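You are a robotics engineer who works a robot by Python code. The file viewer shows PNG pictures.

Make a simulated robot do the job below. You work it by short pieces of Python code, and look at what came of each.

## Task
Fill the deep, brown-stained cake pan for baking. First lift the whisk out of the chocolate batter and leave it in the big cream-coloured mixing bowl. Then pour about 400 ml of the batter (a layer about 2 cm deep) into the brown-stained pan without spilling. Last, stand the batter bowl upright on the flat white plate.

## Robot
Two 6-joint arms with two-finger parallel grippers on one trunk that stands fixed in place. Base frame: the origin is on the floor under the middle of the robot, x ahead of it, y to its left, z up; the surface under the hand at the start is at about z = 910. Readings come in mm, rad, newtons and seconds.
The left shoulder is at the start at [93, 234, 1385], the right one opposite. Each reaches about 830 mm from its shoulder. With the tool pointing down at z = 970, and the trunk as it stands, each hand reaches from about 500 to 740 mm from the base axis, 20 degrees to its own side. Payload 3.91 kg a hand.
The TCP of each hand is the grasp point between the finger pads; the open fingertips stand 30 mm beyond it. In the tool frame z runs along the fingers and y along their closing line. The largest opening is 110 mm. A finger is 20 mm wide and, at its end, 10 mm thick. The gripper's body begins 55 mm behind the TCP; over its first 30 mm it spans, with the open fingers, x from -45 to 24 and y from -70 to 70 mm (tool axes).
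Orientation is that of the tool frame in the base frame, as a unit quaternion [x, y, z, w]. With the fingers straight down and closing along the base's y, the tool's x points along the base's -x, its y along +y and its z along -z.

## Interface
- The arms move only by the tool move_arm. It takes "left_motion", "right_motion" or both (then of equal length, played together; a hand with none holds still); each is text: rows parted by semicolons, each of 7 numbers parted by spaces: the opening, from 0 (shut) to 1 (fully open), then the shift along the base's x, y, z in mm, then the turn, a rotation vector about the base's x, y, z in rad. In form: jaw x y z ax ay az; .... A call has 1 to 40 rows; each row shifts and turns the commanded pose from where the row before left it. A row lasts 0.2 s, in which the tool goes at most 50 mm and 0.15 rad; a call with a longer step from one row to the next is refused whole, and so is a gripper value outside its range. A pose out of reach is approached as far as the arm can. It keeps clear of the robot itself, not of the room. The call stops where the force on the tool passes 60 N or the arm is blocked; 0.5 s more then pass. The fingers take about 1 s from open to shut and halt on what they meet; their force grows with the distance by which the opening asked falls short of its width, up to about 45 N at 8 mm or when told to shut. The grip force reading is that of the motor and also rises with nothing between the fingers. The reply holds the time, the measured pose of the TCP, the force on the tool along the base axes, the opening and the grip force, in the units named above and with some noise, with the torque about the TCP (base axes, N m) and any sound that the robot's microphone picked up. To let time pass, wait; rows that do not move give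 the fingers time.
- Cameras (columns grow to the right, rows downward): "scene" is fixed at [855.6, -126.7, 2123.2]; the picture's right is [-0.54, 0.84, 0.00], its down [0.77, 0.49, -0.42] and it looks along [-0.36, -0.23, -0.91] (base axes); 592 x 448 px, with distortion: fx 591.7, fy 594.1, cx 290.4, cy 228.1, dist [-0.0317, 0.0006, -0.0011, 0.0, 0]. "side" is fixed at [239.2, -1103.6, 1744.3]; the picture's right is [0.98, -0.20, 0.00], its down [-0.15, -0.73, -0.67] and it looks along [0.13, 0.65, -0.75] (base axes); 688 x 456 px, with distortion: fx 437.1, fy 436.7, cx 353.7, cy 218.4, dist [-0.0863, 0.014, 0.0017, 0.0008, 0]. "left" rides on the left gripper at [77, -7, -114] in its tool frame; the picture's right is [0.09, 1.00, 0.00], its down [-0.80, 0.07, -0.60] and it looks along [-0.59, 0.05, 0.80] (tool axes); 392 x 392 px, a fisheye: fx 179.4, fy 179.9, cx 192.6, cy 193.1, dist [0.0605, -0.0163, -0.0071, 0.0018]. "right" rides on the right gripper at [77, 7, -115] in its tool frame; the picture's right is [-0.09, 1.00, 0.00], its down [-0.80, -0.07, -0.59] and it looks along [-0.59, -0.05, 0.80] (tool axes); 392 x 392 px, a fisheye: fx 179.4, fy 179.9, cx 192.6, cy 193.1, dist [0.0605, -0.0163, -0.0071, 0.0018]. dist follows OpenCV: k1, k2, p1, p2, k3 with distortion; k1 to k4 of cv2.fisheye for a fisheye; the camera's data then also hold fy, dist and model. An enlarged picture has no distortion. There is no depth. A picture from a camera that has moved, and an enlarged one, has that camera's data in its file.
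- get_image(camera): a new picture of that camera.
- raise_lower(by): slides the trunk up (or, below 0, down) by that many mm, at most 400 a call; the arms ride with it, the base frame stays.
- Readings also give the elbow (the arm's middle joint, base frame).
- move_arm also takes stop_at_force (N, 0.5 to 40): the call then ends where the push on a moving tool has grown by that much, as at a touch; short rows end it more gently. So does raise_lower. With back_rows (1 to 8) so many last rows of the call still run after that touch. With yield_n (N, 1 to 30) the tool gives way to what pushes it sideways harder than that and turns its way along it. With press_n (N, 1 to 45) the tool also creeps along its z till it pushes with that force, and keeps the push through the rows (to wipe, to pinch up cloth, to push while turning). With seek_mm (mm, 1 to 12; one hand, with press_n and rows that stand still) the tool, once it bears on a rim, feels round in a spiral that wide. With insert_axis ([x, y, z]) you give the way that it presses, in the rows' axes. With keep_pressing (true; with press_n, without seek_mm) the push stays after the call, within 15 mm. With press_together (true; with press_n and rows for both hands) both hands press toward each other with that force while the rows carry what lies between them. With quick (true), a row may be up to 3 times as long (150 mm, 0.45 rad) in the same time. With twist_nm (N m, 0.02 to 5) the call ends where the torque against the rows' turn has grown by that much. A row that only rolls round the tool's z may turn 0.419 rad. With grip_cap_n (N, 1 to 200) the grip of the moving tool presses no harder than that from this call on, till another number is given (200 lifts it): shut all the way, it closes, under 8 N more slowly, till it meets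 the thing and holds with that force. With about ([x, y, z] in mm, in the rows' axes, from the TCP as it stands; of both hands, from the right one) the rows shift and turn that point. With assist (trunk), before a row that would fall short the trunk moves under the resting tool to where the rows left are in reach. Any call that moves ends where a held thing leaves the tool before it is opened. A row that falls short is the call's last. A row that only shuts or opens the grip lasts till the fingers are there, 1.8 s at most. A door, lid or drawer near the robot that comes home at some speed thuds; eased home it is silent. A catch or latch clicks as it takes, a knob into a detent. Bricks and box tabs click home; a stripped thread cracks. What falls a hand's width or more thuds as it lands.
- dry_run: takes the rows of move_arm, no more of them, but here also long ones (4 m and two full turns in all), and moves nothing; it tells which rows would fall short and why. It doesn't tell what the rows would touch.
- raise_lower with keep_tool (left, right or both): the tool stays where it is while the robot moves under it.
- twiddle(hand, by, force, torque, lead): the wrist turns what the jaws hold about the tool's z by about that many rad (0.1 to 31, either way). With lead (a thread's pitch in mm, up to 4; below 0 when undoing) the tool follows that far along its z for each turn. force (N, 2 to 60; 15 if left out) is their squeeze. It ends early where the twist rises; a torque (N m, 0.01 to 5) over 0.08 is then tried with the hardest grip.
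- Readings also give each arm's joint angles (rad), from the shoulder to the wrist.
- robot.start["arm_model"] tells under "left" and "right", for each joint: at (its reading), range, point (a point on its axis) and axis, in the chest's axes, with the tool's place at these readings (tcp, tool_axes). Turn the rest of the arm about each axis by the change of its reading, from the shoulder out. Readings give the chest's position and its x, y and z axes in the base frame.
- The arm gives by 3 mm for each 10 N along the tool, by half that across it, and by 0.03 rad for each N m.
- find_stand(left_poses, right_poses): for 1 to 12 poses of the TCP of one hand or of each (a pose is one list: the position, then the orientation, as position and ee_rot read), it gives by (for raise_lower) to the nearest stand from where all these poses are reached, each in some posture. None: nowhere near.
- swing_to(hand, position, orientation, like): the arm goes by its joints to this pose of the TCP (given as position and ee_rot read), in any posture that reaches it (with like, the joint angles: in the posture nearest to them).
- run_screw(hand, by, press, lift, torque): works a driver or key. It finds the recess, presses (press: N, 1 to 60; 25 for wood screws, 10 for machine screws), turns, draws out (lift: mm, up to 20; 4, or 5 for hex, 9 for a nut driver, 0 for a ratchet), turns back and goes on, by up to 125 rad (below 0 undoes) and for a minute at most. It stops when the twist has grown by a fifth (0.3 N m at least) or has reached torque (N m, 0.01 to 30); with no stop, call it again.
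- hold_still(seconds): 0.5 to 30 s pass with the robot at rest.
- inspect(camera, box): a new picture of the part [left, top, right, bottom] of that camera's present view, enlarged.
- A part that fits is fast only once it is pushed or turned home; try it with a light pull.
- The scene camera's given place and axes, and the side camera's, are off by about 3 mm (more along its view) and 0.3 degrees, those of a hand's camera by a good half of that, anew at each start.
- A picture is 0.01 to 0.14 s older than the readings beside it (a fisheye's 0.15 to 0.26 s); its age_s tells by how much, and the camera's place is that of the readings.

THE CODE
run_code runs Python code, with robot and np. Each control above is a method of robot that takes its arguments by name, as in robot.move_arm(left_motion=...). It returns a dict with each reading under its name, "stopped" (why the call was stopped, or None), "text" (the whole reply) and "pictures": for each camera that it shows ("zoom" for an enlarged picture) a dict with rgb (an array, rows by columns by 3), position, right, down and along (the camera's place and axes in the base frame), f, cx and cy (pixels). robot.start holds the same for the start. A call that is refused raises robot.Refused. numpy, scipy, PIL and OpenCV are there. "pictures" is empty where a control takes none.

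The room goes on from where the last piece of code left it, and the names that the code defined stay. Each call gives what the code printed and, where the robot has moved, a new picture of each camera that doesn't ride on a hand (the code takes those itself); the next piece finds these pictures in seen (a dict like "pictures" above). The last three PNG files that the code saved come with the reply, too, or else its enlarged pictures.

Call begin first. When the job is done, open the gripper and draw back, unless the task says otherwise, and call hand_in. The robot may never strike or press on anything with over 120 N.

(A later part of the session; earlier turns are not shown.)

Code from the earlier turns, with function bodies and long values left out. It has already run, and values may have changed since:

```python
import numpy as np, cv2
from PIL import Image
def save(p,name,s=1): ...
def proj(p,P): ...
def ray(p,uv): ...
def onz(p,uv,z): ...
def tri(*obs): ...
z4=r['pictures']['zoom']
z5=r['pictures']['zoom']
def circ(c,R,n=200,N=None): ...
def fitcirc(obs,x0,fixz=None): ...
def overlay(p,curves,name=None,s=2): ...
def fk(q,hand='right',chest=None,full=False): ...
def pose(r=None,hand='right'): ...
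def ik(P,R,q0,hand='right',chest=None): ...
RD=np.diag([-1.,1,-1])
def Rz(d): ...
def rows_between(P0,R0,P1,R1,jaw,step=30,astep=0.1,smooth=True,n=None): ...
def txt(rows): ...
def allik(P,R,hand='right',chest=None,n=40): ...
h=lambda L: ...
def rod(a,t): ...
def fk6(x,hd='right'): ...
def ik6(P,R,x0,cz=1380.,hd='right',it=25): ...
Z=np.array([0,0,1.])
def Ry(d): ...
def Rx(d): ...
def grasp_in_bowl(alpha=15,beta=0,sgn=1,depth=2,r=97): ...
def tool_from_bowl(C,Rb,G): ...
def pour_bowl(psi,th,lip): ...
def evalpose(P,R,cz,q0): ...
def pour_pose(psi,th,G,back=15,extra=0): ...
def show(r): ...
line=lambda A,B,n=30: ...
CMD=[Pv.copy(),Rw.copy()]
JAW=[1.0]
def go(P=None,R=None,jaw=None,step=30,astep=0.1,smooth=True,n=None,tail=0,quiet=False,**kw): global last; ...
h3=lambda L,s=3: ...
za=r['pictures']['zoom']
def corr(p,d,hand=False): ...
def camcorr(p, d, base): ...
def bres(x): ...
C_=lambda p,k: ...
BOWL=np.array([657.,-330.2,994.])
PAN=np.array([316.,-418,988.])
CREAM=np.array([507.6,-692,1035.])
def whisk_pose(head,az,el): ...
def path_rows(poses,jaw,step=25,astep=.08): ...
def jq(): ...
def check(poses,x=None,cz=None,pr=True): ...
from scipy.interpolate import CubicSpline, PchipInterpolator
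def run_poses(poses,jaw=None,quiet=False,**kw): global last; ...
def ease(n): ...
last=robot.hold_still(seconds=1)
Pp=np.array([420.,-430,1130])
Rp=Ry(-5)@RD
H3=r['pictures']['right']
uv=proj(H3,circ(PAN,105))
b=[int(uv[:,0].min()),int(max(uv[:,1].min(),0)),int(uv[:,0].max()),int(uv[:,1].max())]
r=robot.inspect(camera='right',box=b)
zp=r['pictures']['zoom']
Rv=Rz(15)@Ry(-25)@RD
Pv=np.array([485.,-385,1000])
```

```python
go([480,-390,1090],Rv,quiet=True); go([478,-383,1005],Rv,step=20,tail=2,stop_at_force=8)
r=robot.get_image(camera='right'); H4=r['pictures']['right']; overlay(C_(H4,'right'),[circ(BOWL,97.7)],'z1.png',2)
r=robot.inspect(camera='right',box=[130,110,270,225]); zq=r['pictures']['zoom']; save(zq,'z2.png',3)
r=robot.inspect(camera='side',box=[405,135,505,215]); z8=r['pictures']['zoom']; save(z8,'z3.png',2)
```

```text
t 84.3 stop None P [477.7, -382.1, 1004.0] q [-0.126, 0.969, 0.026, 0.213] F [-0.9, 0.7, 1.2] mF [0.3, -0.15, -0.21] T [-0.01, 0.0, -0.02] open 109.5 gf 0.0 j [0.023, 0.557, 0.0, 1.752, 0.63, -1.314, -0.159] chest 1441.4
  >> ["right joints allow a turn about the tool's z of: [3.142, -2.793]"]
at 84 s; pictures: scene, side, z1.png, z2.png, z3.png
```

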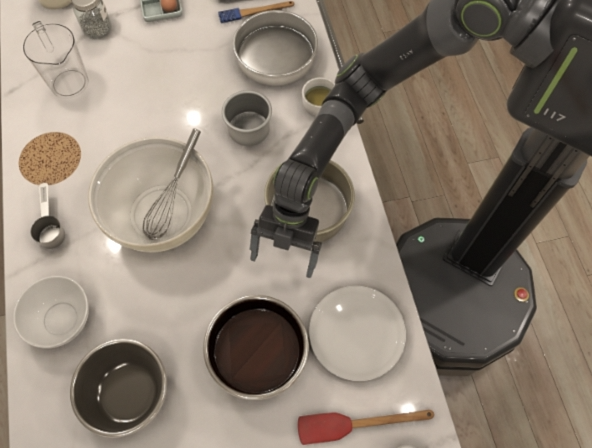

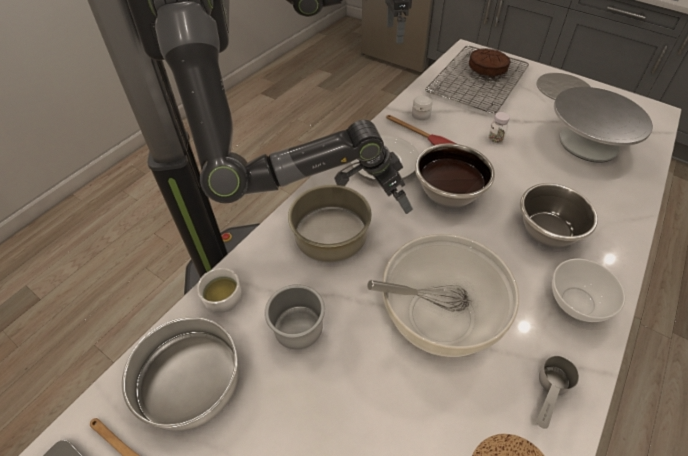

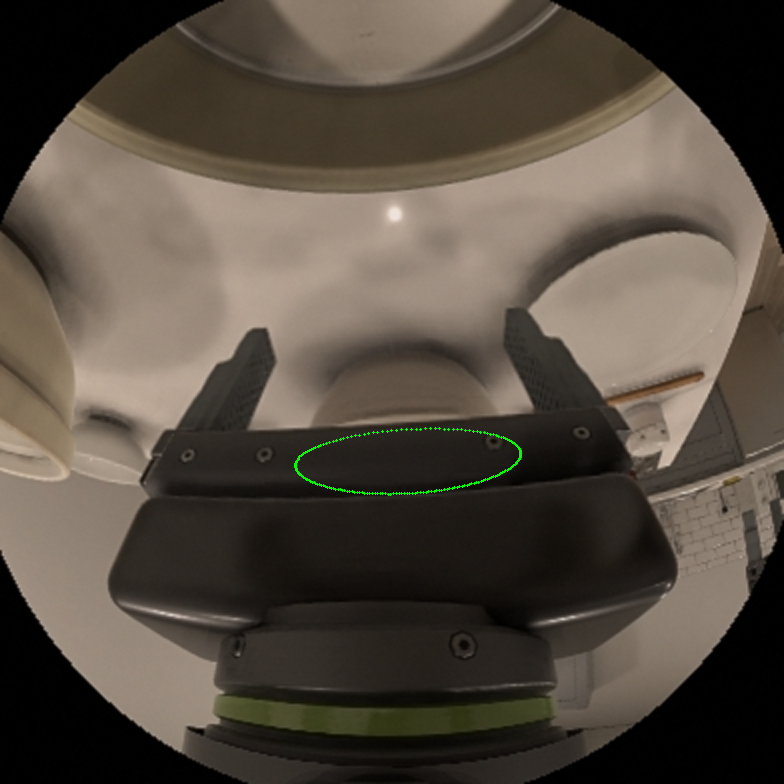

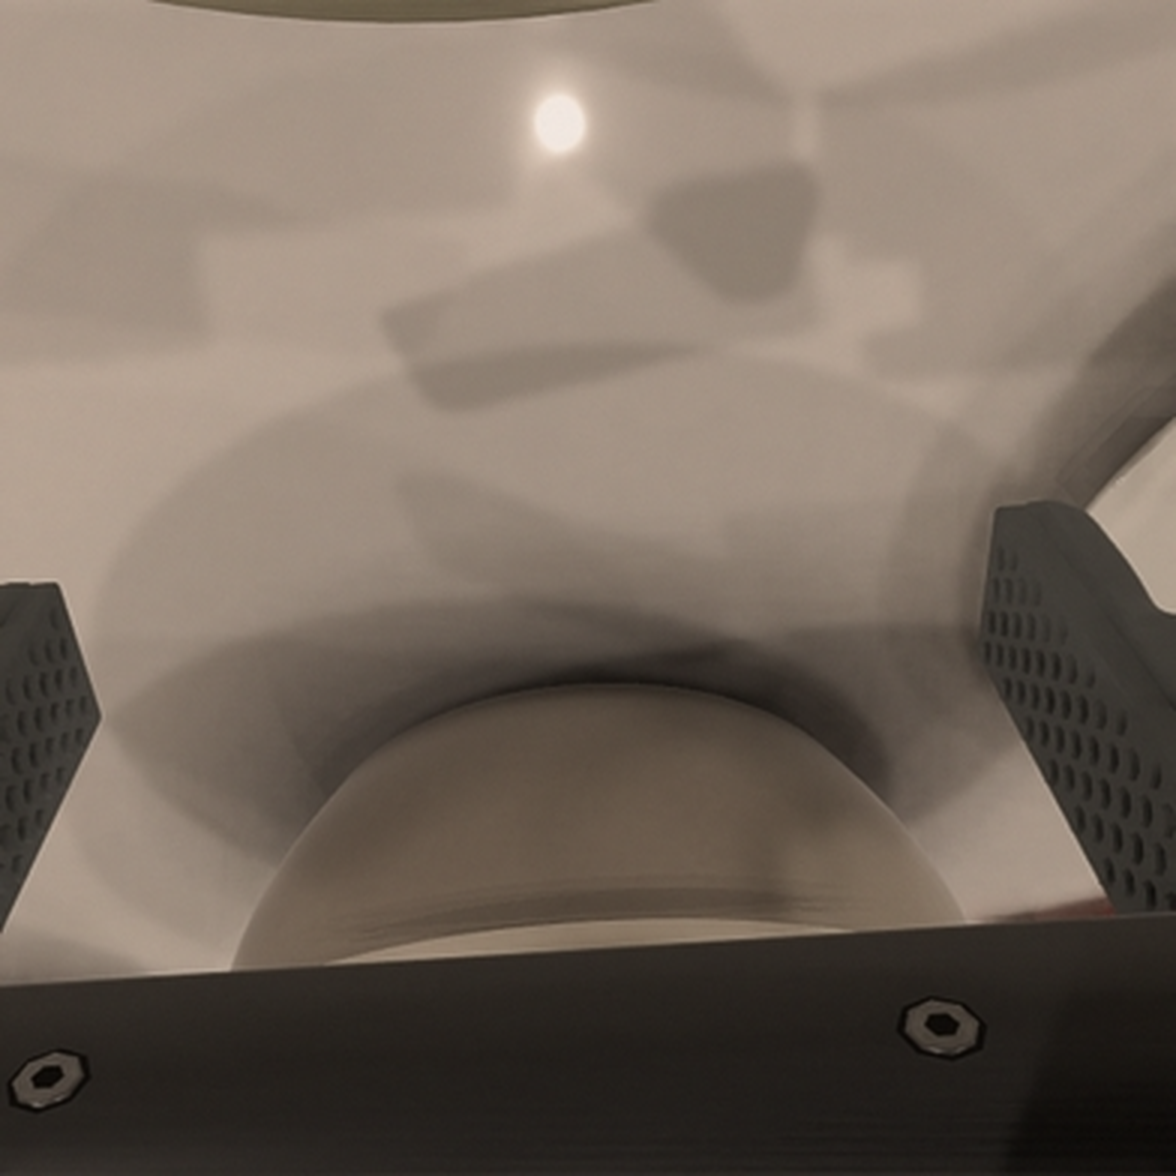

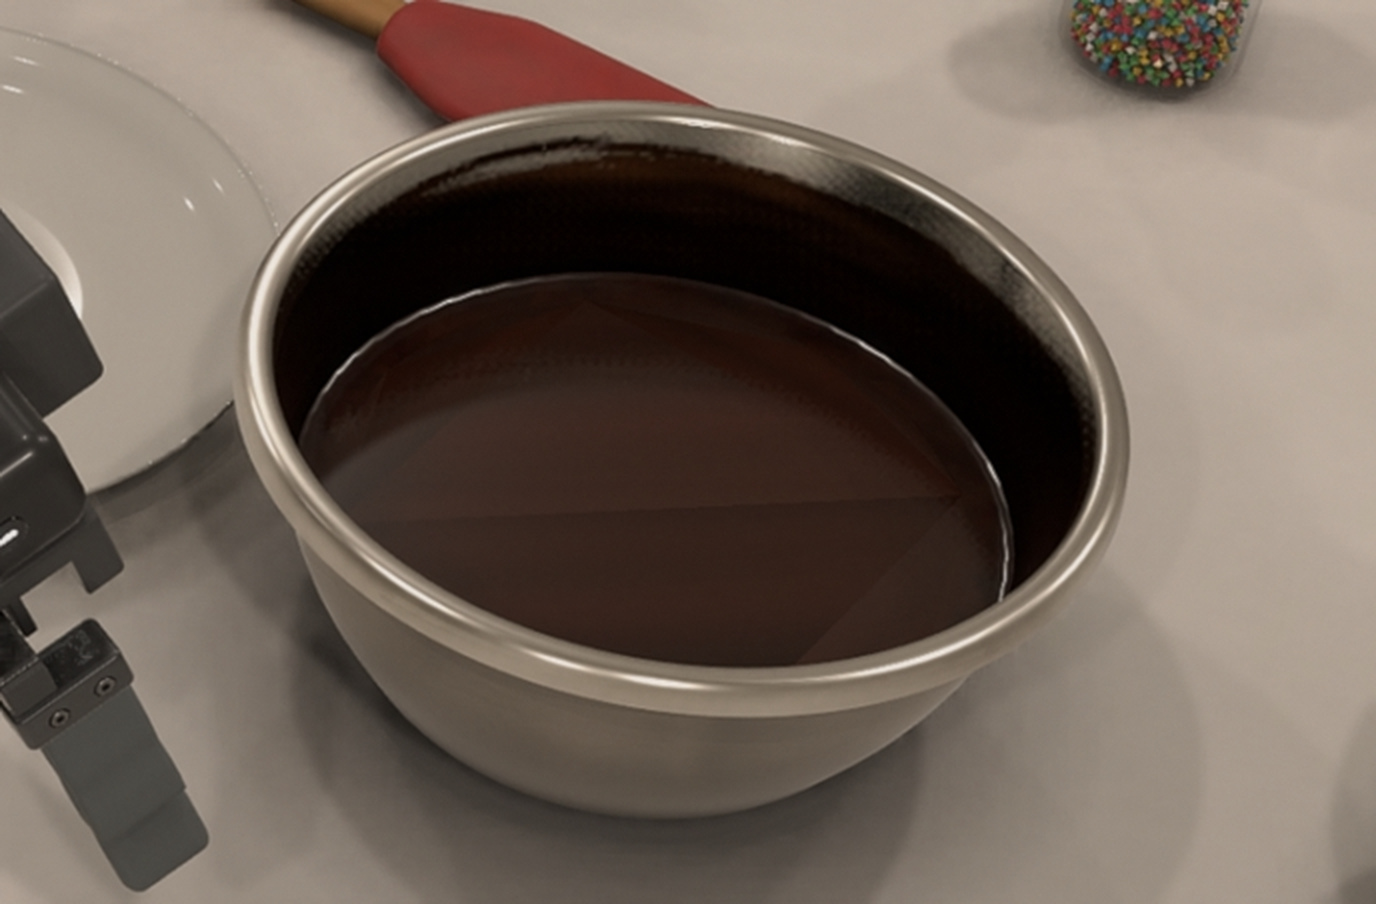

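```python
Rv=Rz(15)@Ry(-44)@RD
check([(np.array([500.,-376,1020]),Rv)])
go([500,-376,1020],Rv,step=20,tail=2,stop_at_force=8)
r=robot.inspect(camera='right',box=[130,110,270,225]); zq=r['pictures']['zoom']
overlay(C_(zq,'right'),[circ(BOWL,97.7)],'z1.png',3)
```

```text
[ 500. -376. 1020.] [-0.06  0.56  1.75  0.72 -0.92 -0.23] err 0.0 margin 0.76 elbow [  82. -423. 1145.]
t 86.2 stop None P [500.0, -377.1, 1020.3] q [-0.12, 0.92, 0.049, 0.369] F [0.0, 0.9, 0.2] mF [0.22, -0.14, -0.28] T [0.04, 0.01, 0.01] open 109.5 gf 0.1 j [-0.063, 0.567, 0.0, 1.763, 0.717, -0.918, -0.213] chest 1441.4
  >> ["right joints allow a turn about the tool's z of: [3.142, -2.793]"]
at 86 s; pictures: scene, side, z1.png
```

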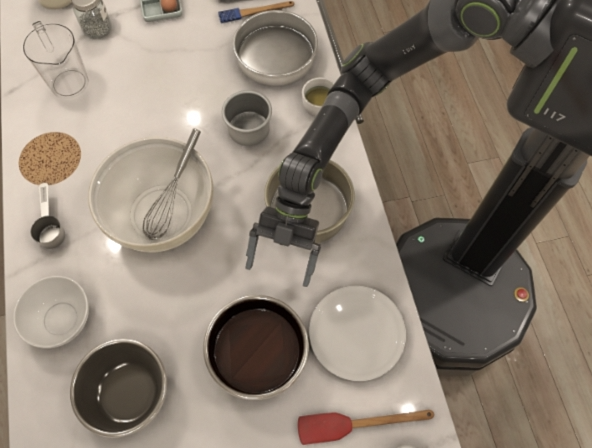

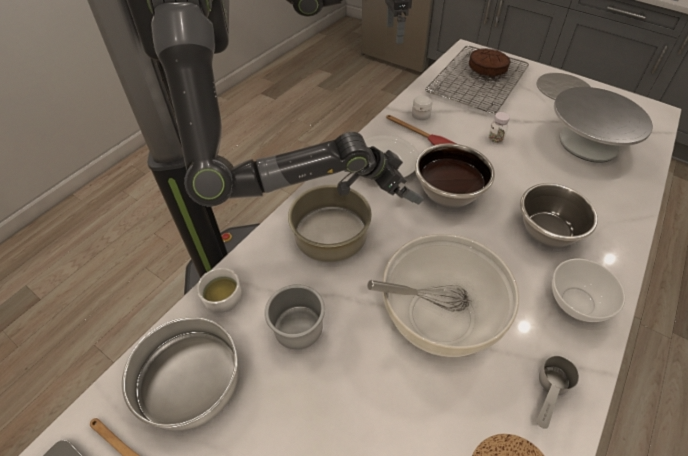

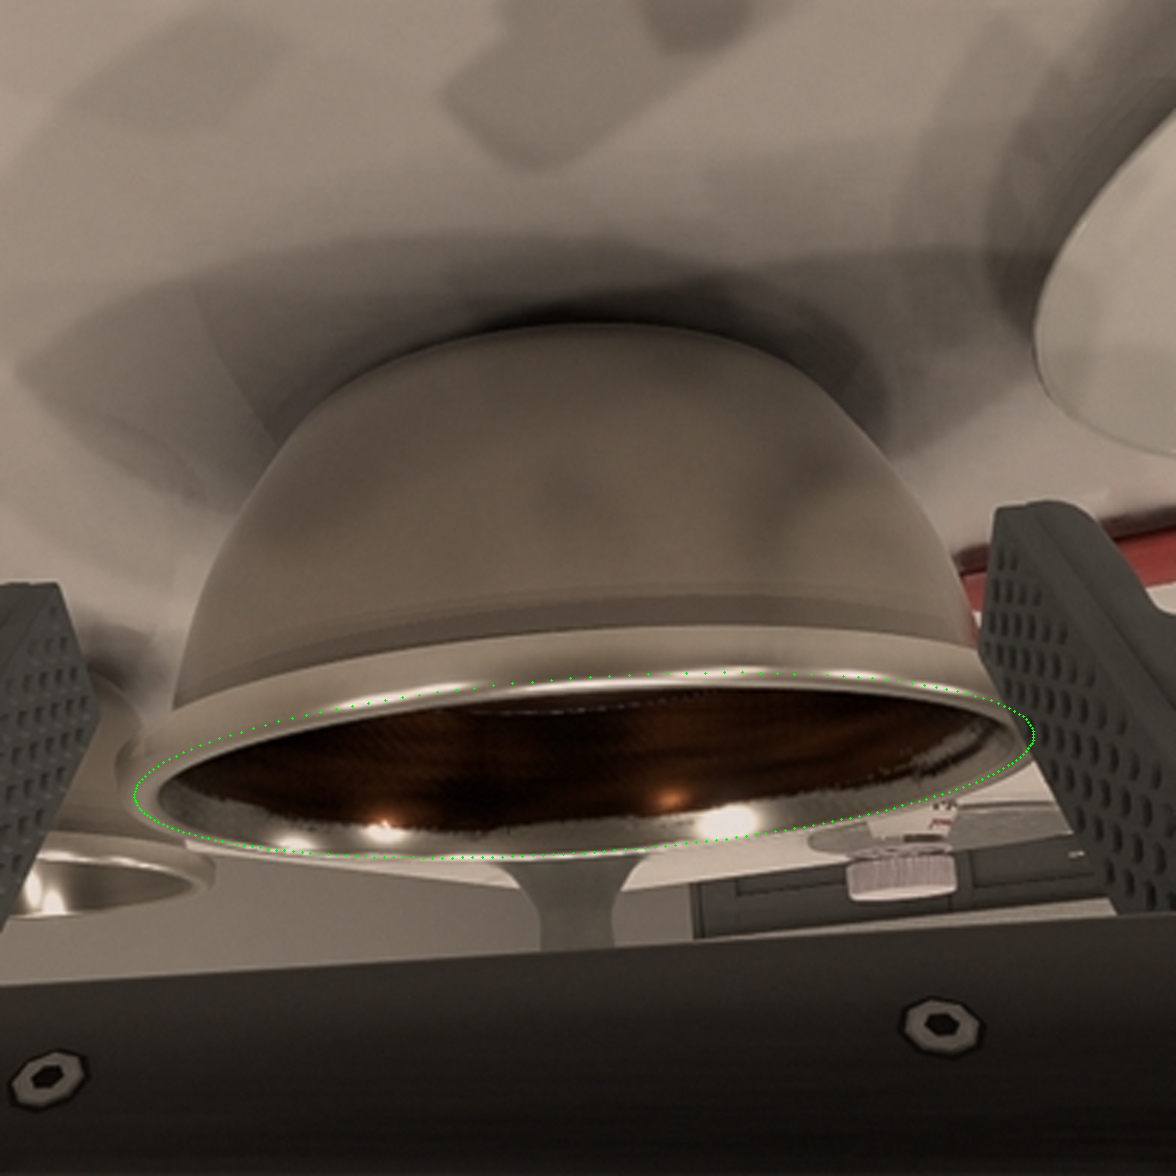

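```python
q_=C_(zq,'right')
silL=[(174,707),(187,645),(210,575),(245,500),(280,447),(320,403),(380,365),(450,340),(520,327),(600,322)]
silR=[(976,648),(962,595),(935,535),(900,478),(860,422),(810,378),(750,345),(680,328)]
zz=np.arange(905,996,5.)
def rprof(p,pts):
    out=[]
    for z in zz:
        P=onz(p,pts,z); out.append(np.hypot(P[:,0]-BOWL[0],P[:,1]-BOWL[1]).min())
    return np.array(out)
def dens(L):
    L=np.array(L,float); t=np.arange(len(L)); return CubicSpline(t,L)(np.linspace(0,len(L)-1,100))
a=rprof(q_,h3(dens(silL)));b=rprof(q_,h3(dens(silR)))
c=rprof(C_(z8,'side'),h(dens([(298,540),(318,590),(360,660),(420,730),(500,783),(580,808),(670,817),(760,803),(850,765),(920,720),(968,678)])))
print(np.c_[zz,a,b,c])
# skirt lower edge
sk=h3([(170,712),(300,672),(450,643),(600,629),(750,624),(900,633),(975,650)])
for z in (982,984,986,988): P=onz(q_,sk,z); print(z,np.hypot(P[:,0]-BOWL[0],P[:,1]-BOWL[1]))
inn=h3([(158,795),(300,733),(450,705),(600,692),(750,687),(900,695),(1008,740)])
for z in (990,992,994): P=onz(q_,inn,z); print(z,np.hypot(P[:,0]-BOWL[0],P[:,1]-BOWL[1]))
print('batter now',fitcirc([(C_(za,'scene'),h([(391,590),(650,333),(872,580),(630,803),(420,460),(740,785),(500,370),(810,410)])),(C_(z8,'side'),h([(301,440),(600,272),(1012,550),(430,307),(860,345),(997,480),(340,375),(520,280)]))],[650,-330,960,85]))
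```

```text
[[905.     47.643  50.104  54.14 ]
 [910.     56.39   57.352  59.016]
 [915.     64.004  64.45   63.346]
 [920.     67.842  68.896  66.872]
 [925.     71.18   72.429  70.172]
 [930.     74.133  75.083  73.268]
 [935.     76.681  77.353  76.155]
 [940.     78.944  79.506  78.8  ]
 [945.     81.044  81.607  81.197]
 [950.     82.959  83.563  83.342]
 [955.     84.663  85.228  85.261]
 [960.     86.146  86.616  87.275]
 [965.     87.427  87.723  89.565]
 [970.     88.529  88.488  92.112]
 [975.     89.445  88.84   94.893]
 [980.     92.05   91.624  97.89 ]
 [985.     98.285  98.022 101.083]
 [990.    107.521 107.389 104.455]
 [995.    119.062 119.027 107.987]]
982 [93.755 86.571 84.85  84.175 86.285 90.366 93.148]
984 [96.119 91.491 90.963 90.521 92.053 94.594 95.781]
986 [99.022 96.649 97.118 96.87  97.918 99.141 98.926]
988 [102.419 102.008 103.308 103.221 103.862 103.965 102.536]
990 [94.73  78.203 74.727 73.123 75.793 82.147 95.607]
992 [93.309 83.393 81.854 80.665 82.467 86.437 93.644]
994 [92.966 89.037 89.068 88.211 89.318 91.3   92.78 ]
batter now (array([ 655.989, -330.472,  954.04 ,   84.597]), array([ 0.6, -0.5,  0.6, -1.3,  0.5,  1.9,  1.1, -0.8, -0.5,  1.1, -0.9,  0.2, -1.1, -0.3, -1.1,  0.5]))
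at 86 s; pictures: none, as the robot has not moved
```

```python
BOWL=np.array([656.6,-330.3,995.]); PAN=np.array([315.6,-417.4,988.])
pz=np.array([910,912,915,920,930,940,950,960,970,980,990,995.]); pr=np.array([50,58,63.5,68,74.4,79,83.1,86.3,88.7,91,93,95])
gx=np.arange(-100,100.1,1.); gz=np.arange(911.25,995,.5); rin=np.interp(gz,pz,pr)-.6
Wd_=2*np.sqrt(np.maximum(rin[None,:]**2-gx[:,None]**2,0))*.5/1000
def Vtilt(th,head=0):
    t=np.radians(th); hgt=gx[:,None]*np.sin(t)+(gz[None,:]-995)*np.cos(t); lip=-97*np.sin(t)+ (3*(1-np.cos(t)))
    return Wd_[hgt<=lip+head].sum()
def Vlev(z): return Wd_[:,gz<=z].sum()
print([(z,round(Vlev(z))) for z in (935,940,945,954,956,958)]); print([(t,round(Vtilt(t)),round(Vtilt(t,3))) for t in range(16,52,2)])
def mkG(alpha=27,beta=0,sgn=-1,pos=(94.5,0,-9.)):
    g=grasp_in_bowl(alpha,beta,sgn); return np.array(pos,float),g[1]
G=mkG()
# bowl outer surface points (bowl frame)
oz=np.r_[np.arange(910,987,3.),987,991,995]; orr=np.r_[np.interp(np.arange(910,987,3.),pz,pr),101.5,101.5,98]
tt=np.linspace(0,2*np.pi,120,endpoint=False)
BP=np.concatenate([np.c_[r*np.cos(tt),r*np.sin(tt),np.full(120,z-995)] for r,z in zip(orr,oz)]+[np.c_[r*np.cos(tt),r*np.sin(tt),np.full(120,-85.)] for r in (15,30,42)])
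def ringdist(Pts,c,R,rr=4):
    d=np.hypot(Pts[:,0]-c[0],Pts[:,1]-c[1])-R; dz=np.maximum(Pts[:,2]-(c[2]-rr),0); return (np.hypot(d,dz)-rr).min()
def segdist(Pts,A,B,rr):
    A=np.array(A,float);d=np.array(B,float)-A;s=np.clip((Pts-A)@d/(d@d),0,1);return np.linalg.norm(Pts-A-np.outer(s,d),axis=1).min()-rr
sp_=fitcirc([(C_(seen['scene'],'scene'),[(224,112),(247,91),(272,112),(249,132)]),(C_(seen['side'],'side'),[(265,313),(295,285),(325,309),(296,336)])],[220,-650,985,50])[0];print('small pan',sp_)
wh=tri((C_(seen['scene'],'scene'),(196,130)),(C_(seen['side'],'side'),(371,284)));print('whisk end',wh); WH=wh[0]
def clear(C,Rb):
    Pts=C+BP@Rb.T
    return dict(pan=round(ringdist(Pts,PAN,93.5)),cream=round(ringdist(Pts,CREAM,127)),small=round(ringdist(Pts,sp_[:3],sp_[3]-3)),whisk=round(segdist(Pts,WH,[550,-680,950],10)),low=round(Pts[:,2].min()))
for psi in (290,300,310):
  print('psi',psi); x=np.array([0,1.3,1.9,1,-1.5,0])
  for th,hg in [(0,100),(10,92),(20,84),(30,73),(40,60),(46,53)]:
    C,Rb=pour_bowl(psi,th,PAN+Rz(psi)[:,0]*20+Z*hg); P,R=tool_from_bowl(C,Rb,G); x,e,mg,ps=ik6(P,R,x,1441,it=60)
    print(th,np.round(P),np.round(x,2),round(e,1),round(mg.min(),2),clear(C,Rb),np.round(ps[2]))
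```

```text
[(935, 355), (940, 449), (945, 548), (954, 739), (956, 784), (958, 829)]
[(16, 1068, 1143), (18, 988, 1062), (20, 909, 982), (22, 832, 904), (24, 756, 827), (26, 683, 752), (28, 612, 680), (30, 544, 610), (32, 482, 543), (34, 426, 484), (36, 375, 429), (38, 329, 380), (40, 288, 336), (42, 251, 296), (44, 218, 260), (46, 189, 228), (48, 162, 198), (50, 137, 171)]
small pan [ 206.716 -654.275  984.235   57.793]
whisk end (array([ 353.79 , -680.034, 1070.085]), [0.8290714254524534, 0.8290714254525925])
psi 290
0 [ 389. -619. 1079.] [ 0.31  1.05  0.83  1.29 -1.85 -0.87] 0.0 0.16 {'pan': 15, 'cream': 11, 'small': 74, 'whisk': 39, 'low': 1003} [ 182. -535. 1286.]
10 [ 388. -618. 1105.] [ 0.17  1.14  1.13  1.34 -1.74 -0.69] 0.0 0.27 {'pan': 18, 'cream': 13, 'small': 79, 'whisk': 51, 'low': 1005} [ 142. -553. 1302.]
20 [ 386. -611. 1130.] [ 0.04  1.24  1.39  1.35 -1.62 -0.51] 0.0 0.39 {'pan': 21, 'cream': 20, 'small': 85, 'whisk': 54, 'low': 1009} [ 111. -567. 1329.]
30 [ 382. -599. 1150.] [-0.08  1.34  1.62  1.29 -1.5  -0.32] 0.2 0.51 {'pan': 22, 'cream': 31, 'small': 90, 'whisk': 58, 'low': 1010} [  88. -578. 1362.]
40 [ 375. -582. 1166.] [-0.17  1.42  1.83  1.17 -1.42 -0.1 ] 0.3 0.58 {'pan': 23, 'cream': 42, 'small': 94, 'whisk': 65, 'low': 1010} [  76. -583. 1390.]
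46 [ 371. -569. 1175.] [-0.21  1.45  1.95  1.06 -1.43  0.02] 0.1 0.57 {'pan': 24, 'cream': 48, 'small': 97, 'whisk': 72, 'low': 1012} [  72. -584. 1398.]
psi 300
0 [ 423. -603. 1079.] [ 0.47  0.96  0.73  1.09 -1.91 -1.04] 0.0 0.09 {'pan': 15, 'cream': 6, 'small': 92, 'whisk': 50, 'low': 1003} [ 228. -514. 1281.]
10 [ 422. -602. 1105.] [ 0.32  1.04  1.07  1.18 -1.84 -0.84] 0.0 0.17 {'pan': 18, 'cream': 7, 'small': 96, 'whisk': 58, 'low': 1005} [ 183. -535. 1285.]
20 [ 419. -596. 1130.] [ 0.19  1.13  1.34  1.21 -1.74 -0.67] 0.0 0.27 {'pan': 21, 'cream': 17, 'small': 102, 'whisk': 64, 'low': 1009} [ 147. -552. 1302.]
30 [ 412. -584. 1150.] [ 0.07  1.22  1.58  1.18 -1.62 -0.5 ] 0.2 0.39 {'pan': 22, 'cream': 31, 'small': 106, 'whisk': 68, 'low': 1010} [ 117. -565. 1325.]
40 [ 403. -569. 1166.] [-0.04  1.3   1.8   1.09 -1.53 -0.31] 0.2 0.48 {'pan': 23, 'cream': 44, 'small': 109, 'whisk': 73, 'low': 1010} [  94. -575. 1350.]
46 [ 396. -557. 1175.] [-0.1   1.34  1.93  1.   -1.5  -0.19] 0.0 0.51 {'pan': 24, 'cream': 52, 'small': 111, 'whisk': 78, 'low': 1012} [  84. -578. 1361.]
psi 310
0 [ 453. -582. 1079.] [ 0.59  0.88  0.66  0.91 -1.95 -1.19] 0.0 0.06 {'pan': 15, 'cream': 6, 'small': 111, 'whisk': 63, 'low': 1003} [ 266. -492. 1281.]
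10 [ 453. -581. 1105.] [ 0.43  0.96  1.03  1.03 -1.91 -1.  ] 0.0 0.1 {'pan': 18, 'cream': 7, 'small': 115, 'whisk': 70, 'low': 1005} [ 219. -514. 1274.]
20 [ 448. -575. 1130.] [ 0.3   1.04  1.31  1.08 -1.83 -0.83] 0.0 0.18 {'pan': 21, 'cream': 17, 'small': 120, 'whisk': 77, 'low': 1009} [ 181. -534. 1282.]
30 [ 440. -565. 1150.] [ 0.18  1.12  1.56  1.08 -1.71 -0.67] 0.2 0.29 {'pan': 22, 'cream': 31, 'small': 123, 'whisk': 81, 'low': 1010} [ 146. -550. 1298.]
40 [ 428. -551. 1166.] [ 0.06  1.2   1.79  1.03 -1.6  -0.49] 0.2 0.41 {'pan': 23, 'cream': 44, 'small': 125, 'whisk': 86, 'low': 1010} [ 115. -563. 1319.]
46 [ 419. -541. 1175.] [-0.01  1.25  1.92  0.96 -1.55 -0.38] 0.0 0.46 {'pan': 24, 'cream': 52, 'small': 126, 'whisk': 90, 'low': 1012} [ 100. -569. 1331.]
at 86 s; pictures: none, as the robot has not moved
```

```python
PSI0=228.; PSI=287.; U=Rz(PSI)[:,0]
def bowl_state(k): return np.array(k[:3]),Rz(k[3])@Ry(-k[4])
def lipK(th,hg,back=12):
    C,Rb=pour_bowl(PSI,th,PAN+U*back+Z*hg); return [*C,PSI,th]
KK=[[*BOWL,PSI0,0],[*(BOWL+[0,0,50]),PSI0,0],[590,-370,1095,238,0],[470,-430,1108,262,0],[345,-485,1108,PSI,2],lipK(12,95),lipK(20,82),lipK(28,72),lipK(36,62),lipK(42,56),
    [345,-485,1112,PSI,4],[450,-370,1108,262,0],[510,-200,1080,245,0],[510,-181,1003,245,0]]
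x=jq()
for k in KK:
    C,Rb=bowl_state(k); P,R=tool_from_bowl(C,Rb,G); x,e,mg,ps=ik6(P,R,x,1441,it=60)
    print(np.round(k),np.round(P),np.round(x,2),round(e,1),round(mg.min(),2),clear(C,Rb),np.round(ps[2]))
Pgr,Rgr=tool_from_bowl(BOWL,Rz(PSI0),G)
Ppre=Pgr-Rgr[:,2]*62
go([510,-400,1075],Rz(0)@Ry(-30)@RD,jaw=.42,quiet=True)
go(Ppre,Rgr,step=20,tail=2)
r=robot.get_image(camera='right'); H5=r['pictures']['right']; overlay(C_(H5,'right'),[circ(BOWL,97.5)],'z1.png',2)
r=robot.inspect(camera='right',box=[140,110,270,225]); zr=r['pictures']['zoom']
overlay(C_(zr,'right'),[circ(BOWL,97.5,400),circ(BOWL-[0,0,7.7],101,400),line(Ppre,Pgr+Rgr[:,2]*30)],'z2.png',3)
```

```text
[ 657. -330.  995.  228.    0.] [ 593. -401.  986.] [ 0.44  0.54  1.02  0.92 -1.29  0.5 ] 0.0 0.72 {'pan': 153, 'cream': 159, 'small': 394, 'whisk': 257, 'low': 910} [ 252. -407. 1184.]
[ 657. -330. 1045.  228.    0.] [ 593. -401. 1036.] [ 0.44  0.59  1.18  0.94 -1.4   0.61] 0.1 0.61 {'pan': 162, 'cream': 159, 'small': 398, 'whisk': 268, 'low': 960} [ 248. -423. 1193.]
[ 590 -370 1095  238    0] [ 540. -450. 1086.] [ 0.35  0.8   1.32  1.19 -1.51  0.48] 0.0 0.49 {'pan': 116, 'cream': 114, 'small': 334, 'whisk': 236, 'low': 1010} [ 208. -482. 1223.]
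[ 470 -430 1108  262    0] [ 457. -524. 1099.] [ 0.24  1.    1.24  1.44 -1.65 -0.05] 0.0 0.36 {'pan': 37, 'cream': 59, 'small': 220, 'whisk': 158, 'low': 1023} [ 165. -529. 1266.]
[ 345. -485. 1108.  287.    2.] [ 373. -576. 1102.] [ 0.09  1.14  1.23  1.5  -1.76 -0.56] 0.0 0.25 {'pan': 35, 'cream': 57, 'small': 105, 'whisk': 89, 'low': 1021} [ 124. -554. 1298.]
[ 348. -522. 1104.  287.   12.] [ 375. -613. 1115.] [ 0.06  1.2   1.26  1.42 -1.67 -0.57] 0.0 0.34 {'pan': 24, 'cream': 24, 'small': 80, 'whisk': 58, 'low': 1010} [ 116. -563. 1319.]
[ 347. -519. 1104.  287.   20.] [ 373. -607. 1128.] [-0.03  1.28  1.44  1.39 -1.56 -0.43] 0.1 0.45 {'pan': 20, 'cream': 26, 'small': 81, 'whisk': 59, 'low': 1007} [  96. -572. 1340.]
[ 345. -513. 1107.  287.   28.] [ 371. -597. 1143.] [-0.12  1.36  1.62  1.34 -1.46 -0.28] 0.1 0.54 {'pan': 20, 'cream': 33, 'small': 85, 'whisk': 62, 'low': 1006} [  81. -579. 1367.]
[ 343. -506. 1109.  287.   36.] [ 367. -584. 1157.] [-0.19  1.43  1.78  1.24 -1.4  -0.11] 0.1 0.61 {'pan': 19, 'cream': 41, 'small': 89, 'whisk': 67, 'low': 1007} [  72. -583. 1392.]
[ 341. -500. 1111.  287.   42.] [ 363. -573. 1167.] [-0.23  1.47  1.9   1.14 -1.39  0.03] 0.1 0.61 {'pan': 21, 'cream': 49, 'small': 93, 'whisk': 73, 'low': 1009} [  69. -585. 1406.]
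[ 345. -485. 1112.  287.    4.] [ 373. -576. 1110.] [ 0.07  1.16  1.28  1.51 -1.73 -0.53] 0.0 0.27 {'pan': 39, 'cream': 57, 'small': 106, 'whisk': 92, 'low': 1024} [ 119. -557. 1305.]
[ 450 -370 1108  262    0] [ 437. -464. 1099.] [ 0.12  0.99  1.52  1.45 -1.59  0.15] 0.0 0.41 {'pan': 35, 'cream': 116, 'small': 245, 'whisk': 210, 'low': 1023} [ 135. -528. 1253.]
[ 510 -200 1080  245    0] [ 470. -286. 1071.] [ 0.17  0.5   1.84  0.93 -1.67  0.71] 0.3 0.33 {'pan': 122, 'cream': 263, 'small': 397, 'whisk': 377, 'low': 995} [ 162. -403. 1144.]
[ 510 -181 1003  245    0] [ 470. -267.  994.] [ 0.12  0.35  1.68  0.77 -1.55  0.54] 0.0 0.46 {'pan': 108, 'cream': 279, 'small': 402, 'whisk': 388, 'low': 918} [ 147. -357. 1119.]
t 92.1 stop None P [575.6, -422.0, 1040.2] q [0.349, 0.907, 0.22, 0.082] F [-0.2, 0.2, 0.1] mF [0.48, 0.17, 0.18] T [-0.05, -0.01, 0.02] open 46.0 gf 0.1 j [0.386, 0.661, 0.0, 1.241, 1.016, -1.401, 0.616] chest 1441.1
  >> ["right joints allow a turn about the tool's z of: [2.269, -3.491]"]
at 92 s; pictures: scene, side, z1.png, z2.png
```

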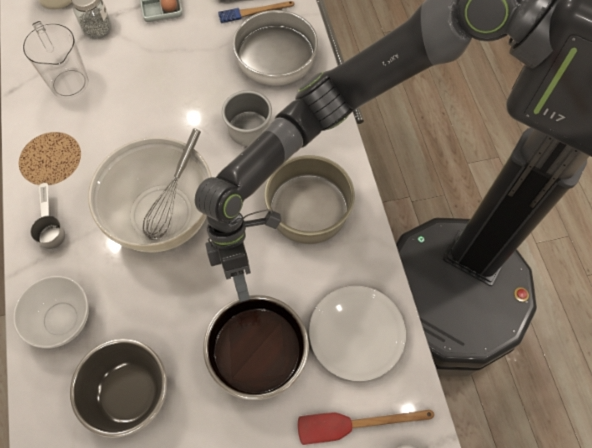

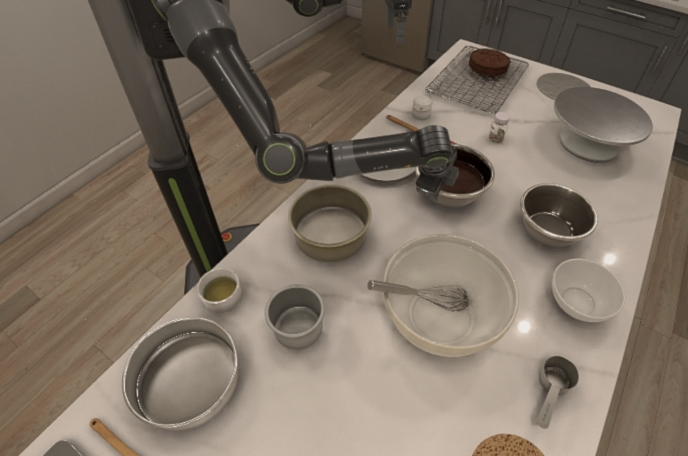

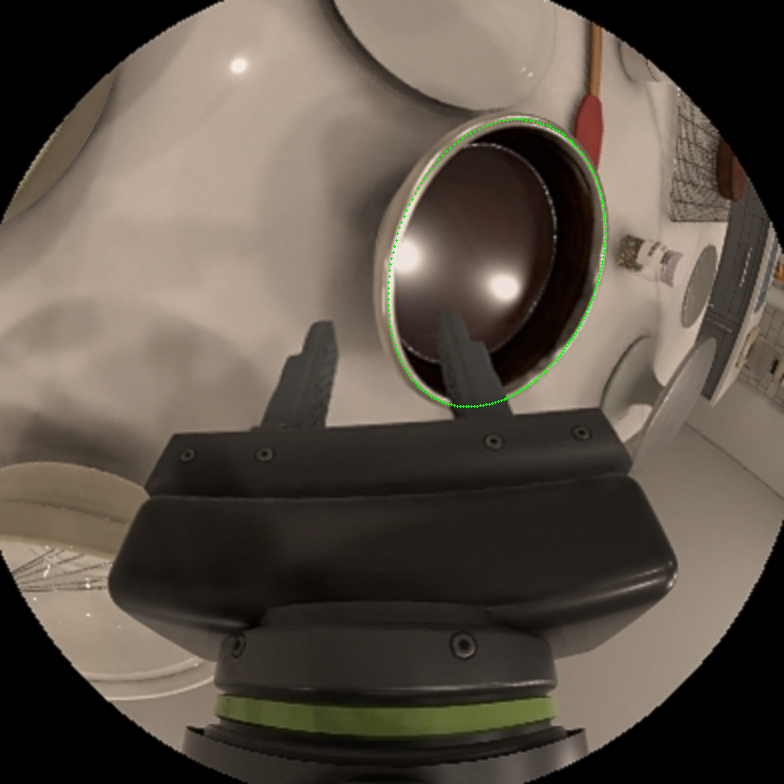

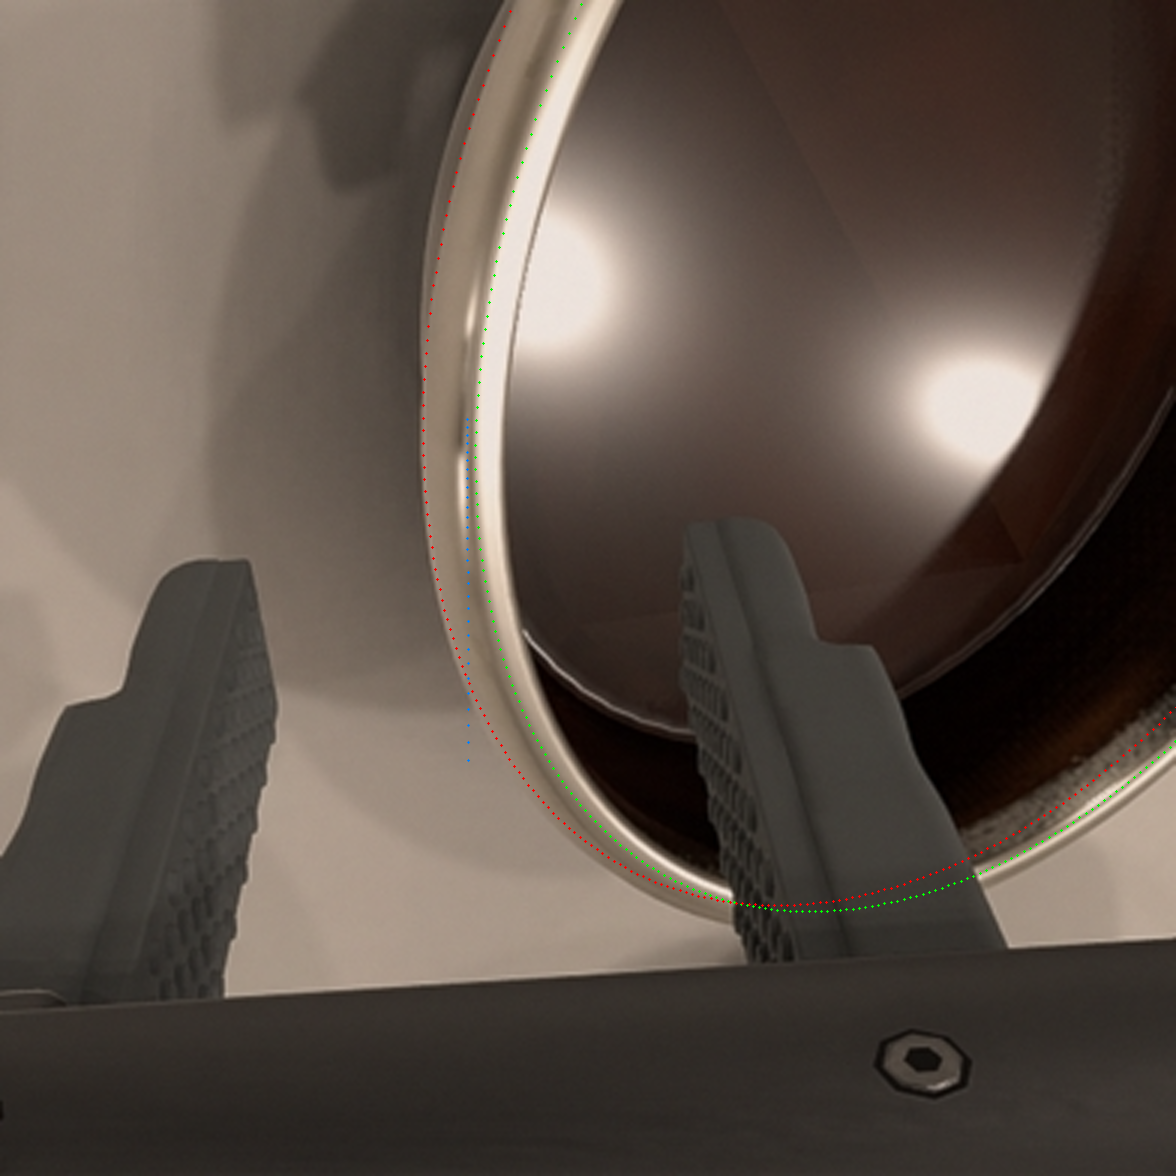

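```python
for i in range(2):
    last=robot.hold_still(seconds=20); print(last['right_mean force'],last['left_mean force'],last['right_wrist_torque'])
go(Pgr,Rgr,jaw=.32,step=12,stop_at_force=5)
r=robot.inspect(camera='right',box=[140,110,270,225]); save(r['pictures']['zoom'],'z1.png',2)
if not last['stopped']:
    last=robot.move_arm(right_motion='0.25 0 0 0 0 0 0; 0.2 0 0 0 0 0 0; 0.16 0 0 0 0 0 0; 0.16 0 0 0 0 0 0'); show(last)
    last=robot.move_arm(right_motion='0 0 0 0 0 0 0; 0 0 0 0 0 0 0; 0 0 0 0 0 0 0',grip_cap_n=10); show(last)
    last=robot.move_arm(right_motion='0 0 0 0 0 0 0; 0 0 0 0 0 0 0; 0 0 0 0 0 0 0',grip_cap_n=200); JAW[0]=0; show(last)
    r=robot.inspect(camera='right',box=[140,110,270,225]); save(r['pictures']['zoom'],'z2.png',2)
    r=robot.get_image(camera='right'); H6=r['pictures']['right']; overlay(C_(H6,'right'),[circ(BOWL,97.5)],'z3.png',2)
```

```text
[-0.01, 0.04, 0.02] [-0.04, 0.0, 0.01] [0.0, -0.01, 0.0]
[0.08, 0.01, 0.08] [0.0, 0.02, 0.02] [0.0, -0.01, -0.01]
t 135.2 stop None P [593.9, -399.2, 983.4] q [0.349, 0.907, 0.22, 0.082] F [0.7, -0.5, 0.3] mF None T [-0.02, -0.02, 0.0] open 35.2 gf 0.1 j [0.44, 0.548, 0.0, 1.04, 0.929, -1.293, 0.506] chest 1441.1
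  >> ["right joints allow a turn about the tool's z of: [2.443, -3.491]"]
t 136.7 stop None P [595.4, -400.0, 984.8] q [0.349, 0.908, 0.217, 0.083] F [1.0, 0.0, 0.8] mF [-0.01, 0.23, 0.12] T [0.04, -0.01, 0.02] open 17.0 gf 0.1 j [0.44, 0.548, 0.0, 1.04, 0.925, -1.292, 0.504] chest 1441.1
  >> ["right joints allow a turn about the tool's z of: [2.443, -3.491]"]
t 138.3 stop None P [596.1, -399.4, 984.9] q [0.346, 0.909, 0.219, 0.083] F [2.9, 3.0, 0.5] mF [1.08, 1.56, 1.04] T [-0.04, -0.02, 0.07] open 13.6 gf 9.8 j [0.44, 0.548, 0.0, 1.04, 0.927, -1.293, 0.503] chest 1441.5
  >> ["right joints allow a turn about the tool's z of: [2.443, -3.491]"]
t 139.0 stop None P [595.8, -399.3, 984.9] q [0.348, 0.908, 0.218, 0.083] F [1.6, 2.8, 0.9] mF [1.86, 2.82, 1.08] T [-0.17, 0.01, 0.11] open 13.2 gf 44.9 j [0.438, 0.548, 0.0, 1.045, 0.925, -1.292, 0.506] chest 1441.5
  >> ["right joints allow a turn about the tool's z of: [2.443, -3.491]"]
at 139 s; pictures: scene, side, z1.png, z2.png, z3.png
```

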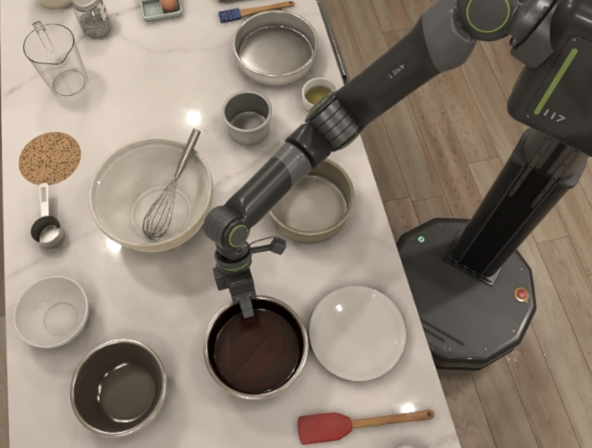

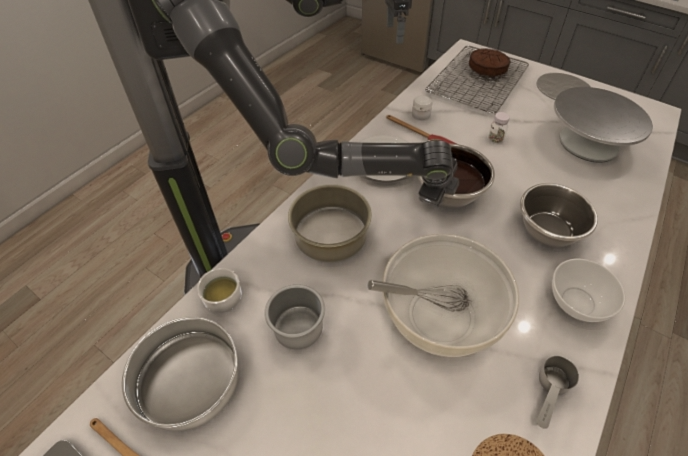

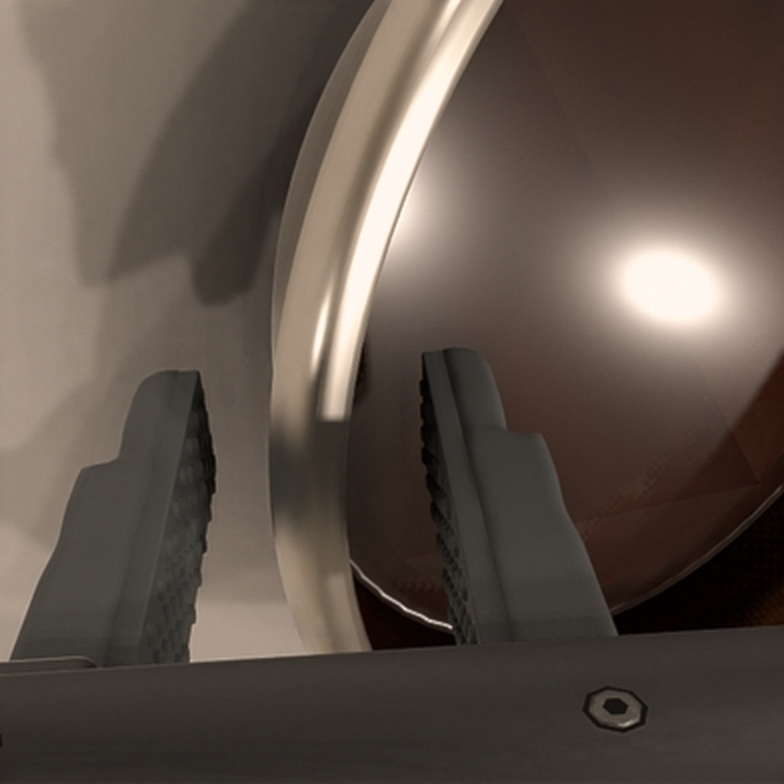

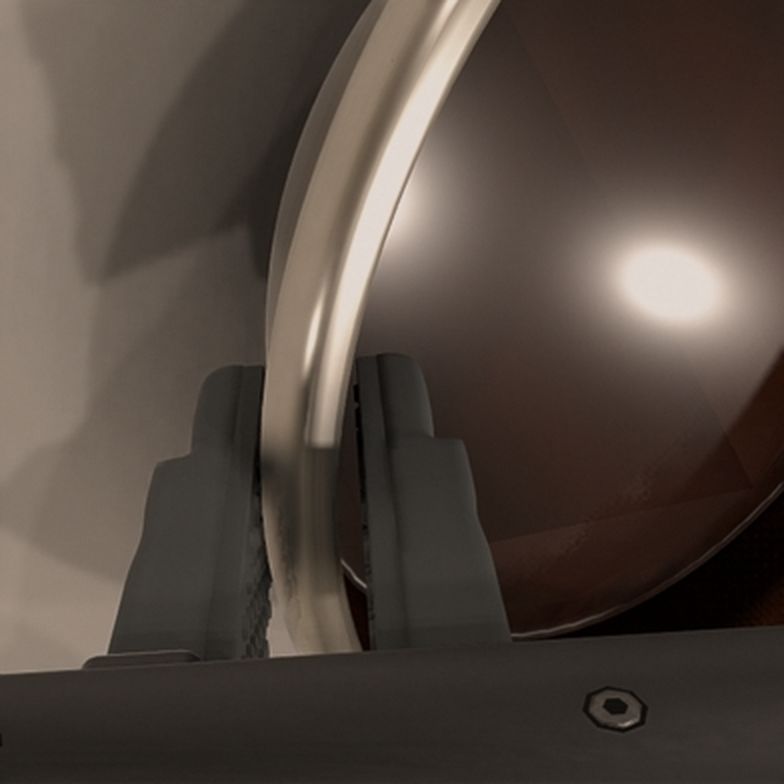

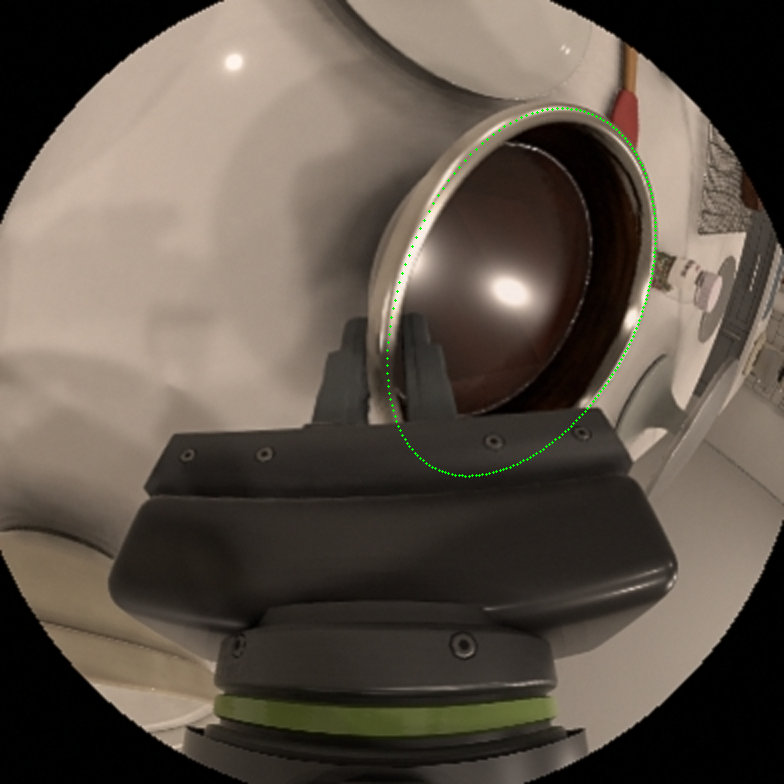

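```python
Pg1,Rg1=pose(); G1=(Rz(PSI0).T@(Pg1-BOWL),Rz(PSI0).T@Rg1); print(G1)
def bowl_now(r=None):
    P,R=pose(r); Rb=R@G1[1].T; return P-Rb@G1[0],Rb
def rimcurve(C,Rb,R=97.5,dz=0): return C+circ([0,0,dz],R)@Rb.T
go(CMD[0]+[0,0,8],n=8,tail=3)
r=robot.get_image(camera='right'); H7=r['pictures']['right']
go(CMD[0]+[0,0,12],n=8,tail=3)
last=robot.hold_still(seconds=3); show(last)
r=robot.get_image(camera='right'); H8=r['pictures']['right']
C,Rb=bowl_now(); print(C,Rb[:,2])
a=np.hstack([overlay(C_(H7,'right'),[]),overlay(C_(H8,'right'),[rimcurve(C,Rb)])]); Image.fromarray(a).save('z1.png')
r=robot.inspect(camera='scene',box=[190,265,325,410]); overlay(C_(r['pictures']['zoom'],'scene'),[rimcurve(C,Rb)],'z2.png',2)
```

```text
(array([ 91.96 ,   0.987, -10.1  ]), array([[ 0.001, -0.891, -0.454],
       [-1.   , -0.001, -0.001],
       [ 0.001,  0.454, -0.891]]))
t 141.3 stop None P [594.7, -401.2, 989.8] q [0.349, 0.91, 0.208, 0.078] F [0.5, 0.5, -8.3] mF [-0.35, 0.25, -7.49] T [-0.46, 0.44, 0.03] open 13.4 gf 45.5 j [0.442, 0.55, 0.0, 1.066, 0.904, -1.321, 0.531] chest 1441.8
  >> ["right joints allow a turn about the tool's z of: [2.443, -3.491]"]
t 144.3 stop None P [593.3, -400.9, 1005.7] q [0.35, 0.908, 0.216, 0.083] F [-1.0, 0.6, -9.9] mF [-0.05, 0.07, -10.24] T [-0.67, 0.67, -0.03] open 13.1 gf 44.7 j [0.428, 0.571, 0.0, 1.126, 0.93, -1.344, 0.565] chest 1441.8
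  >> ["right joints allow a turn about the tool's z of: [2.443, -3.491]"]
t 147.3 stop None P [593.4, -400.5, 1005.6] q [0.349, 0.908, 0.216, 0.081] F [-0.6, 0.1, -9.0] mF [0.18, -0.03, -10.12] T [-0.68, 0.64, -0.01] open 13.1 gf 45.3 j [0.428, 0.571, 0.0, 1.126, 0.929, -1.344, 0.565] chest 1442.4
[ 654.342 -331.557 1015.224] [0.005 0.002 1.   ]
at 147 s; pictures: scene, side, z1.png, z2.png
```

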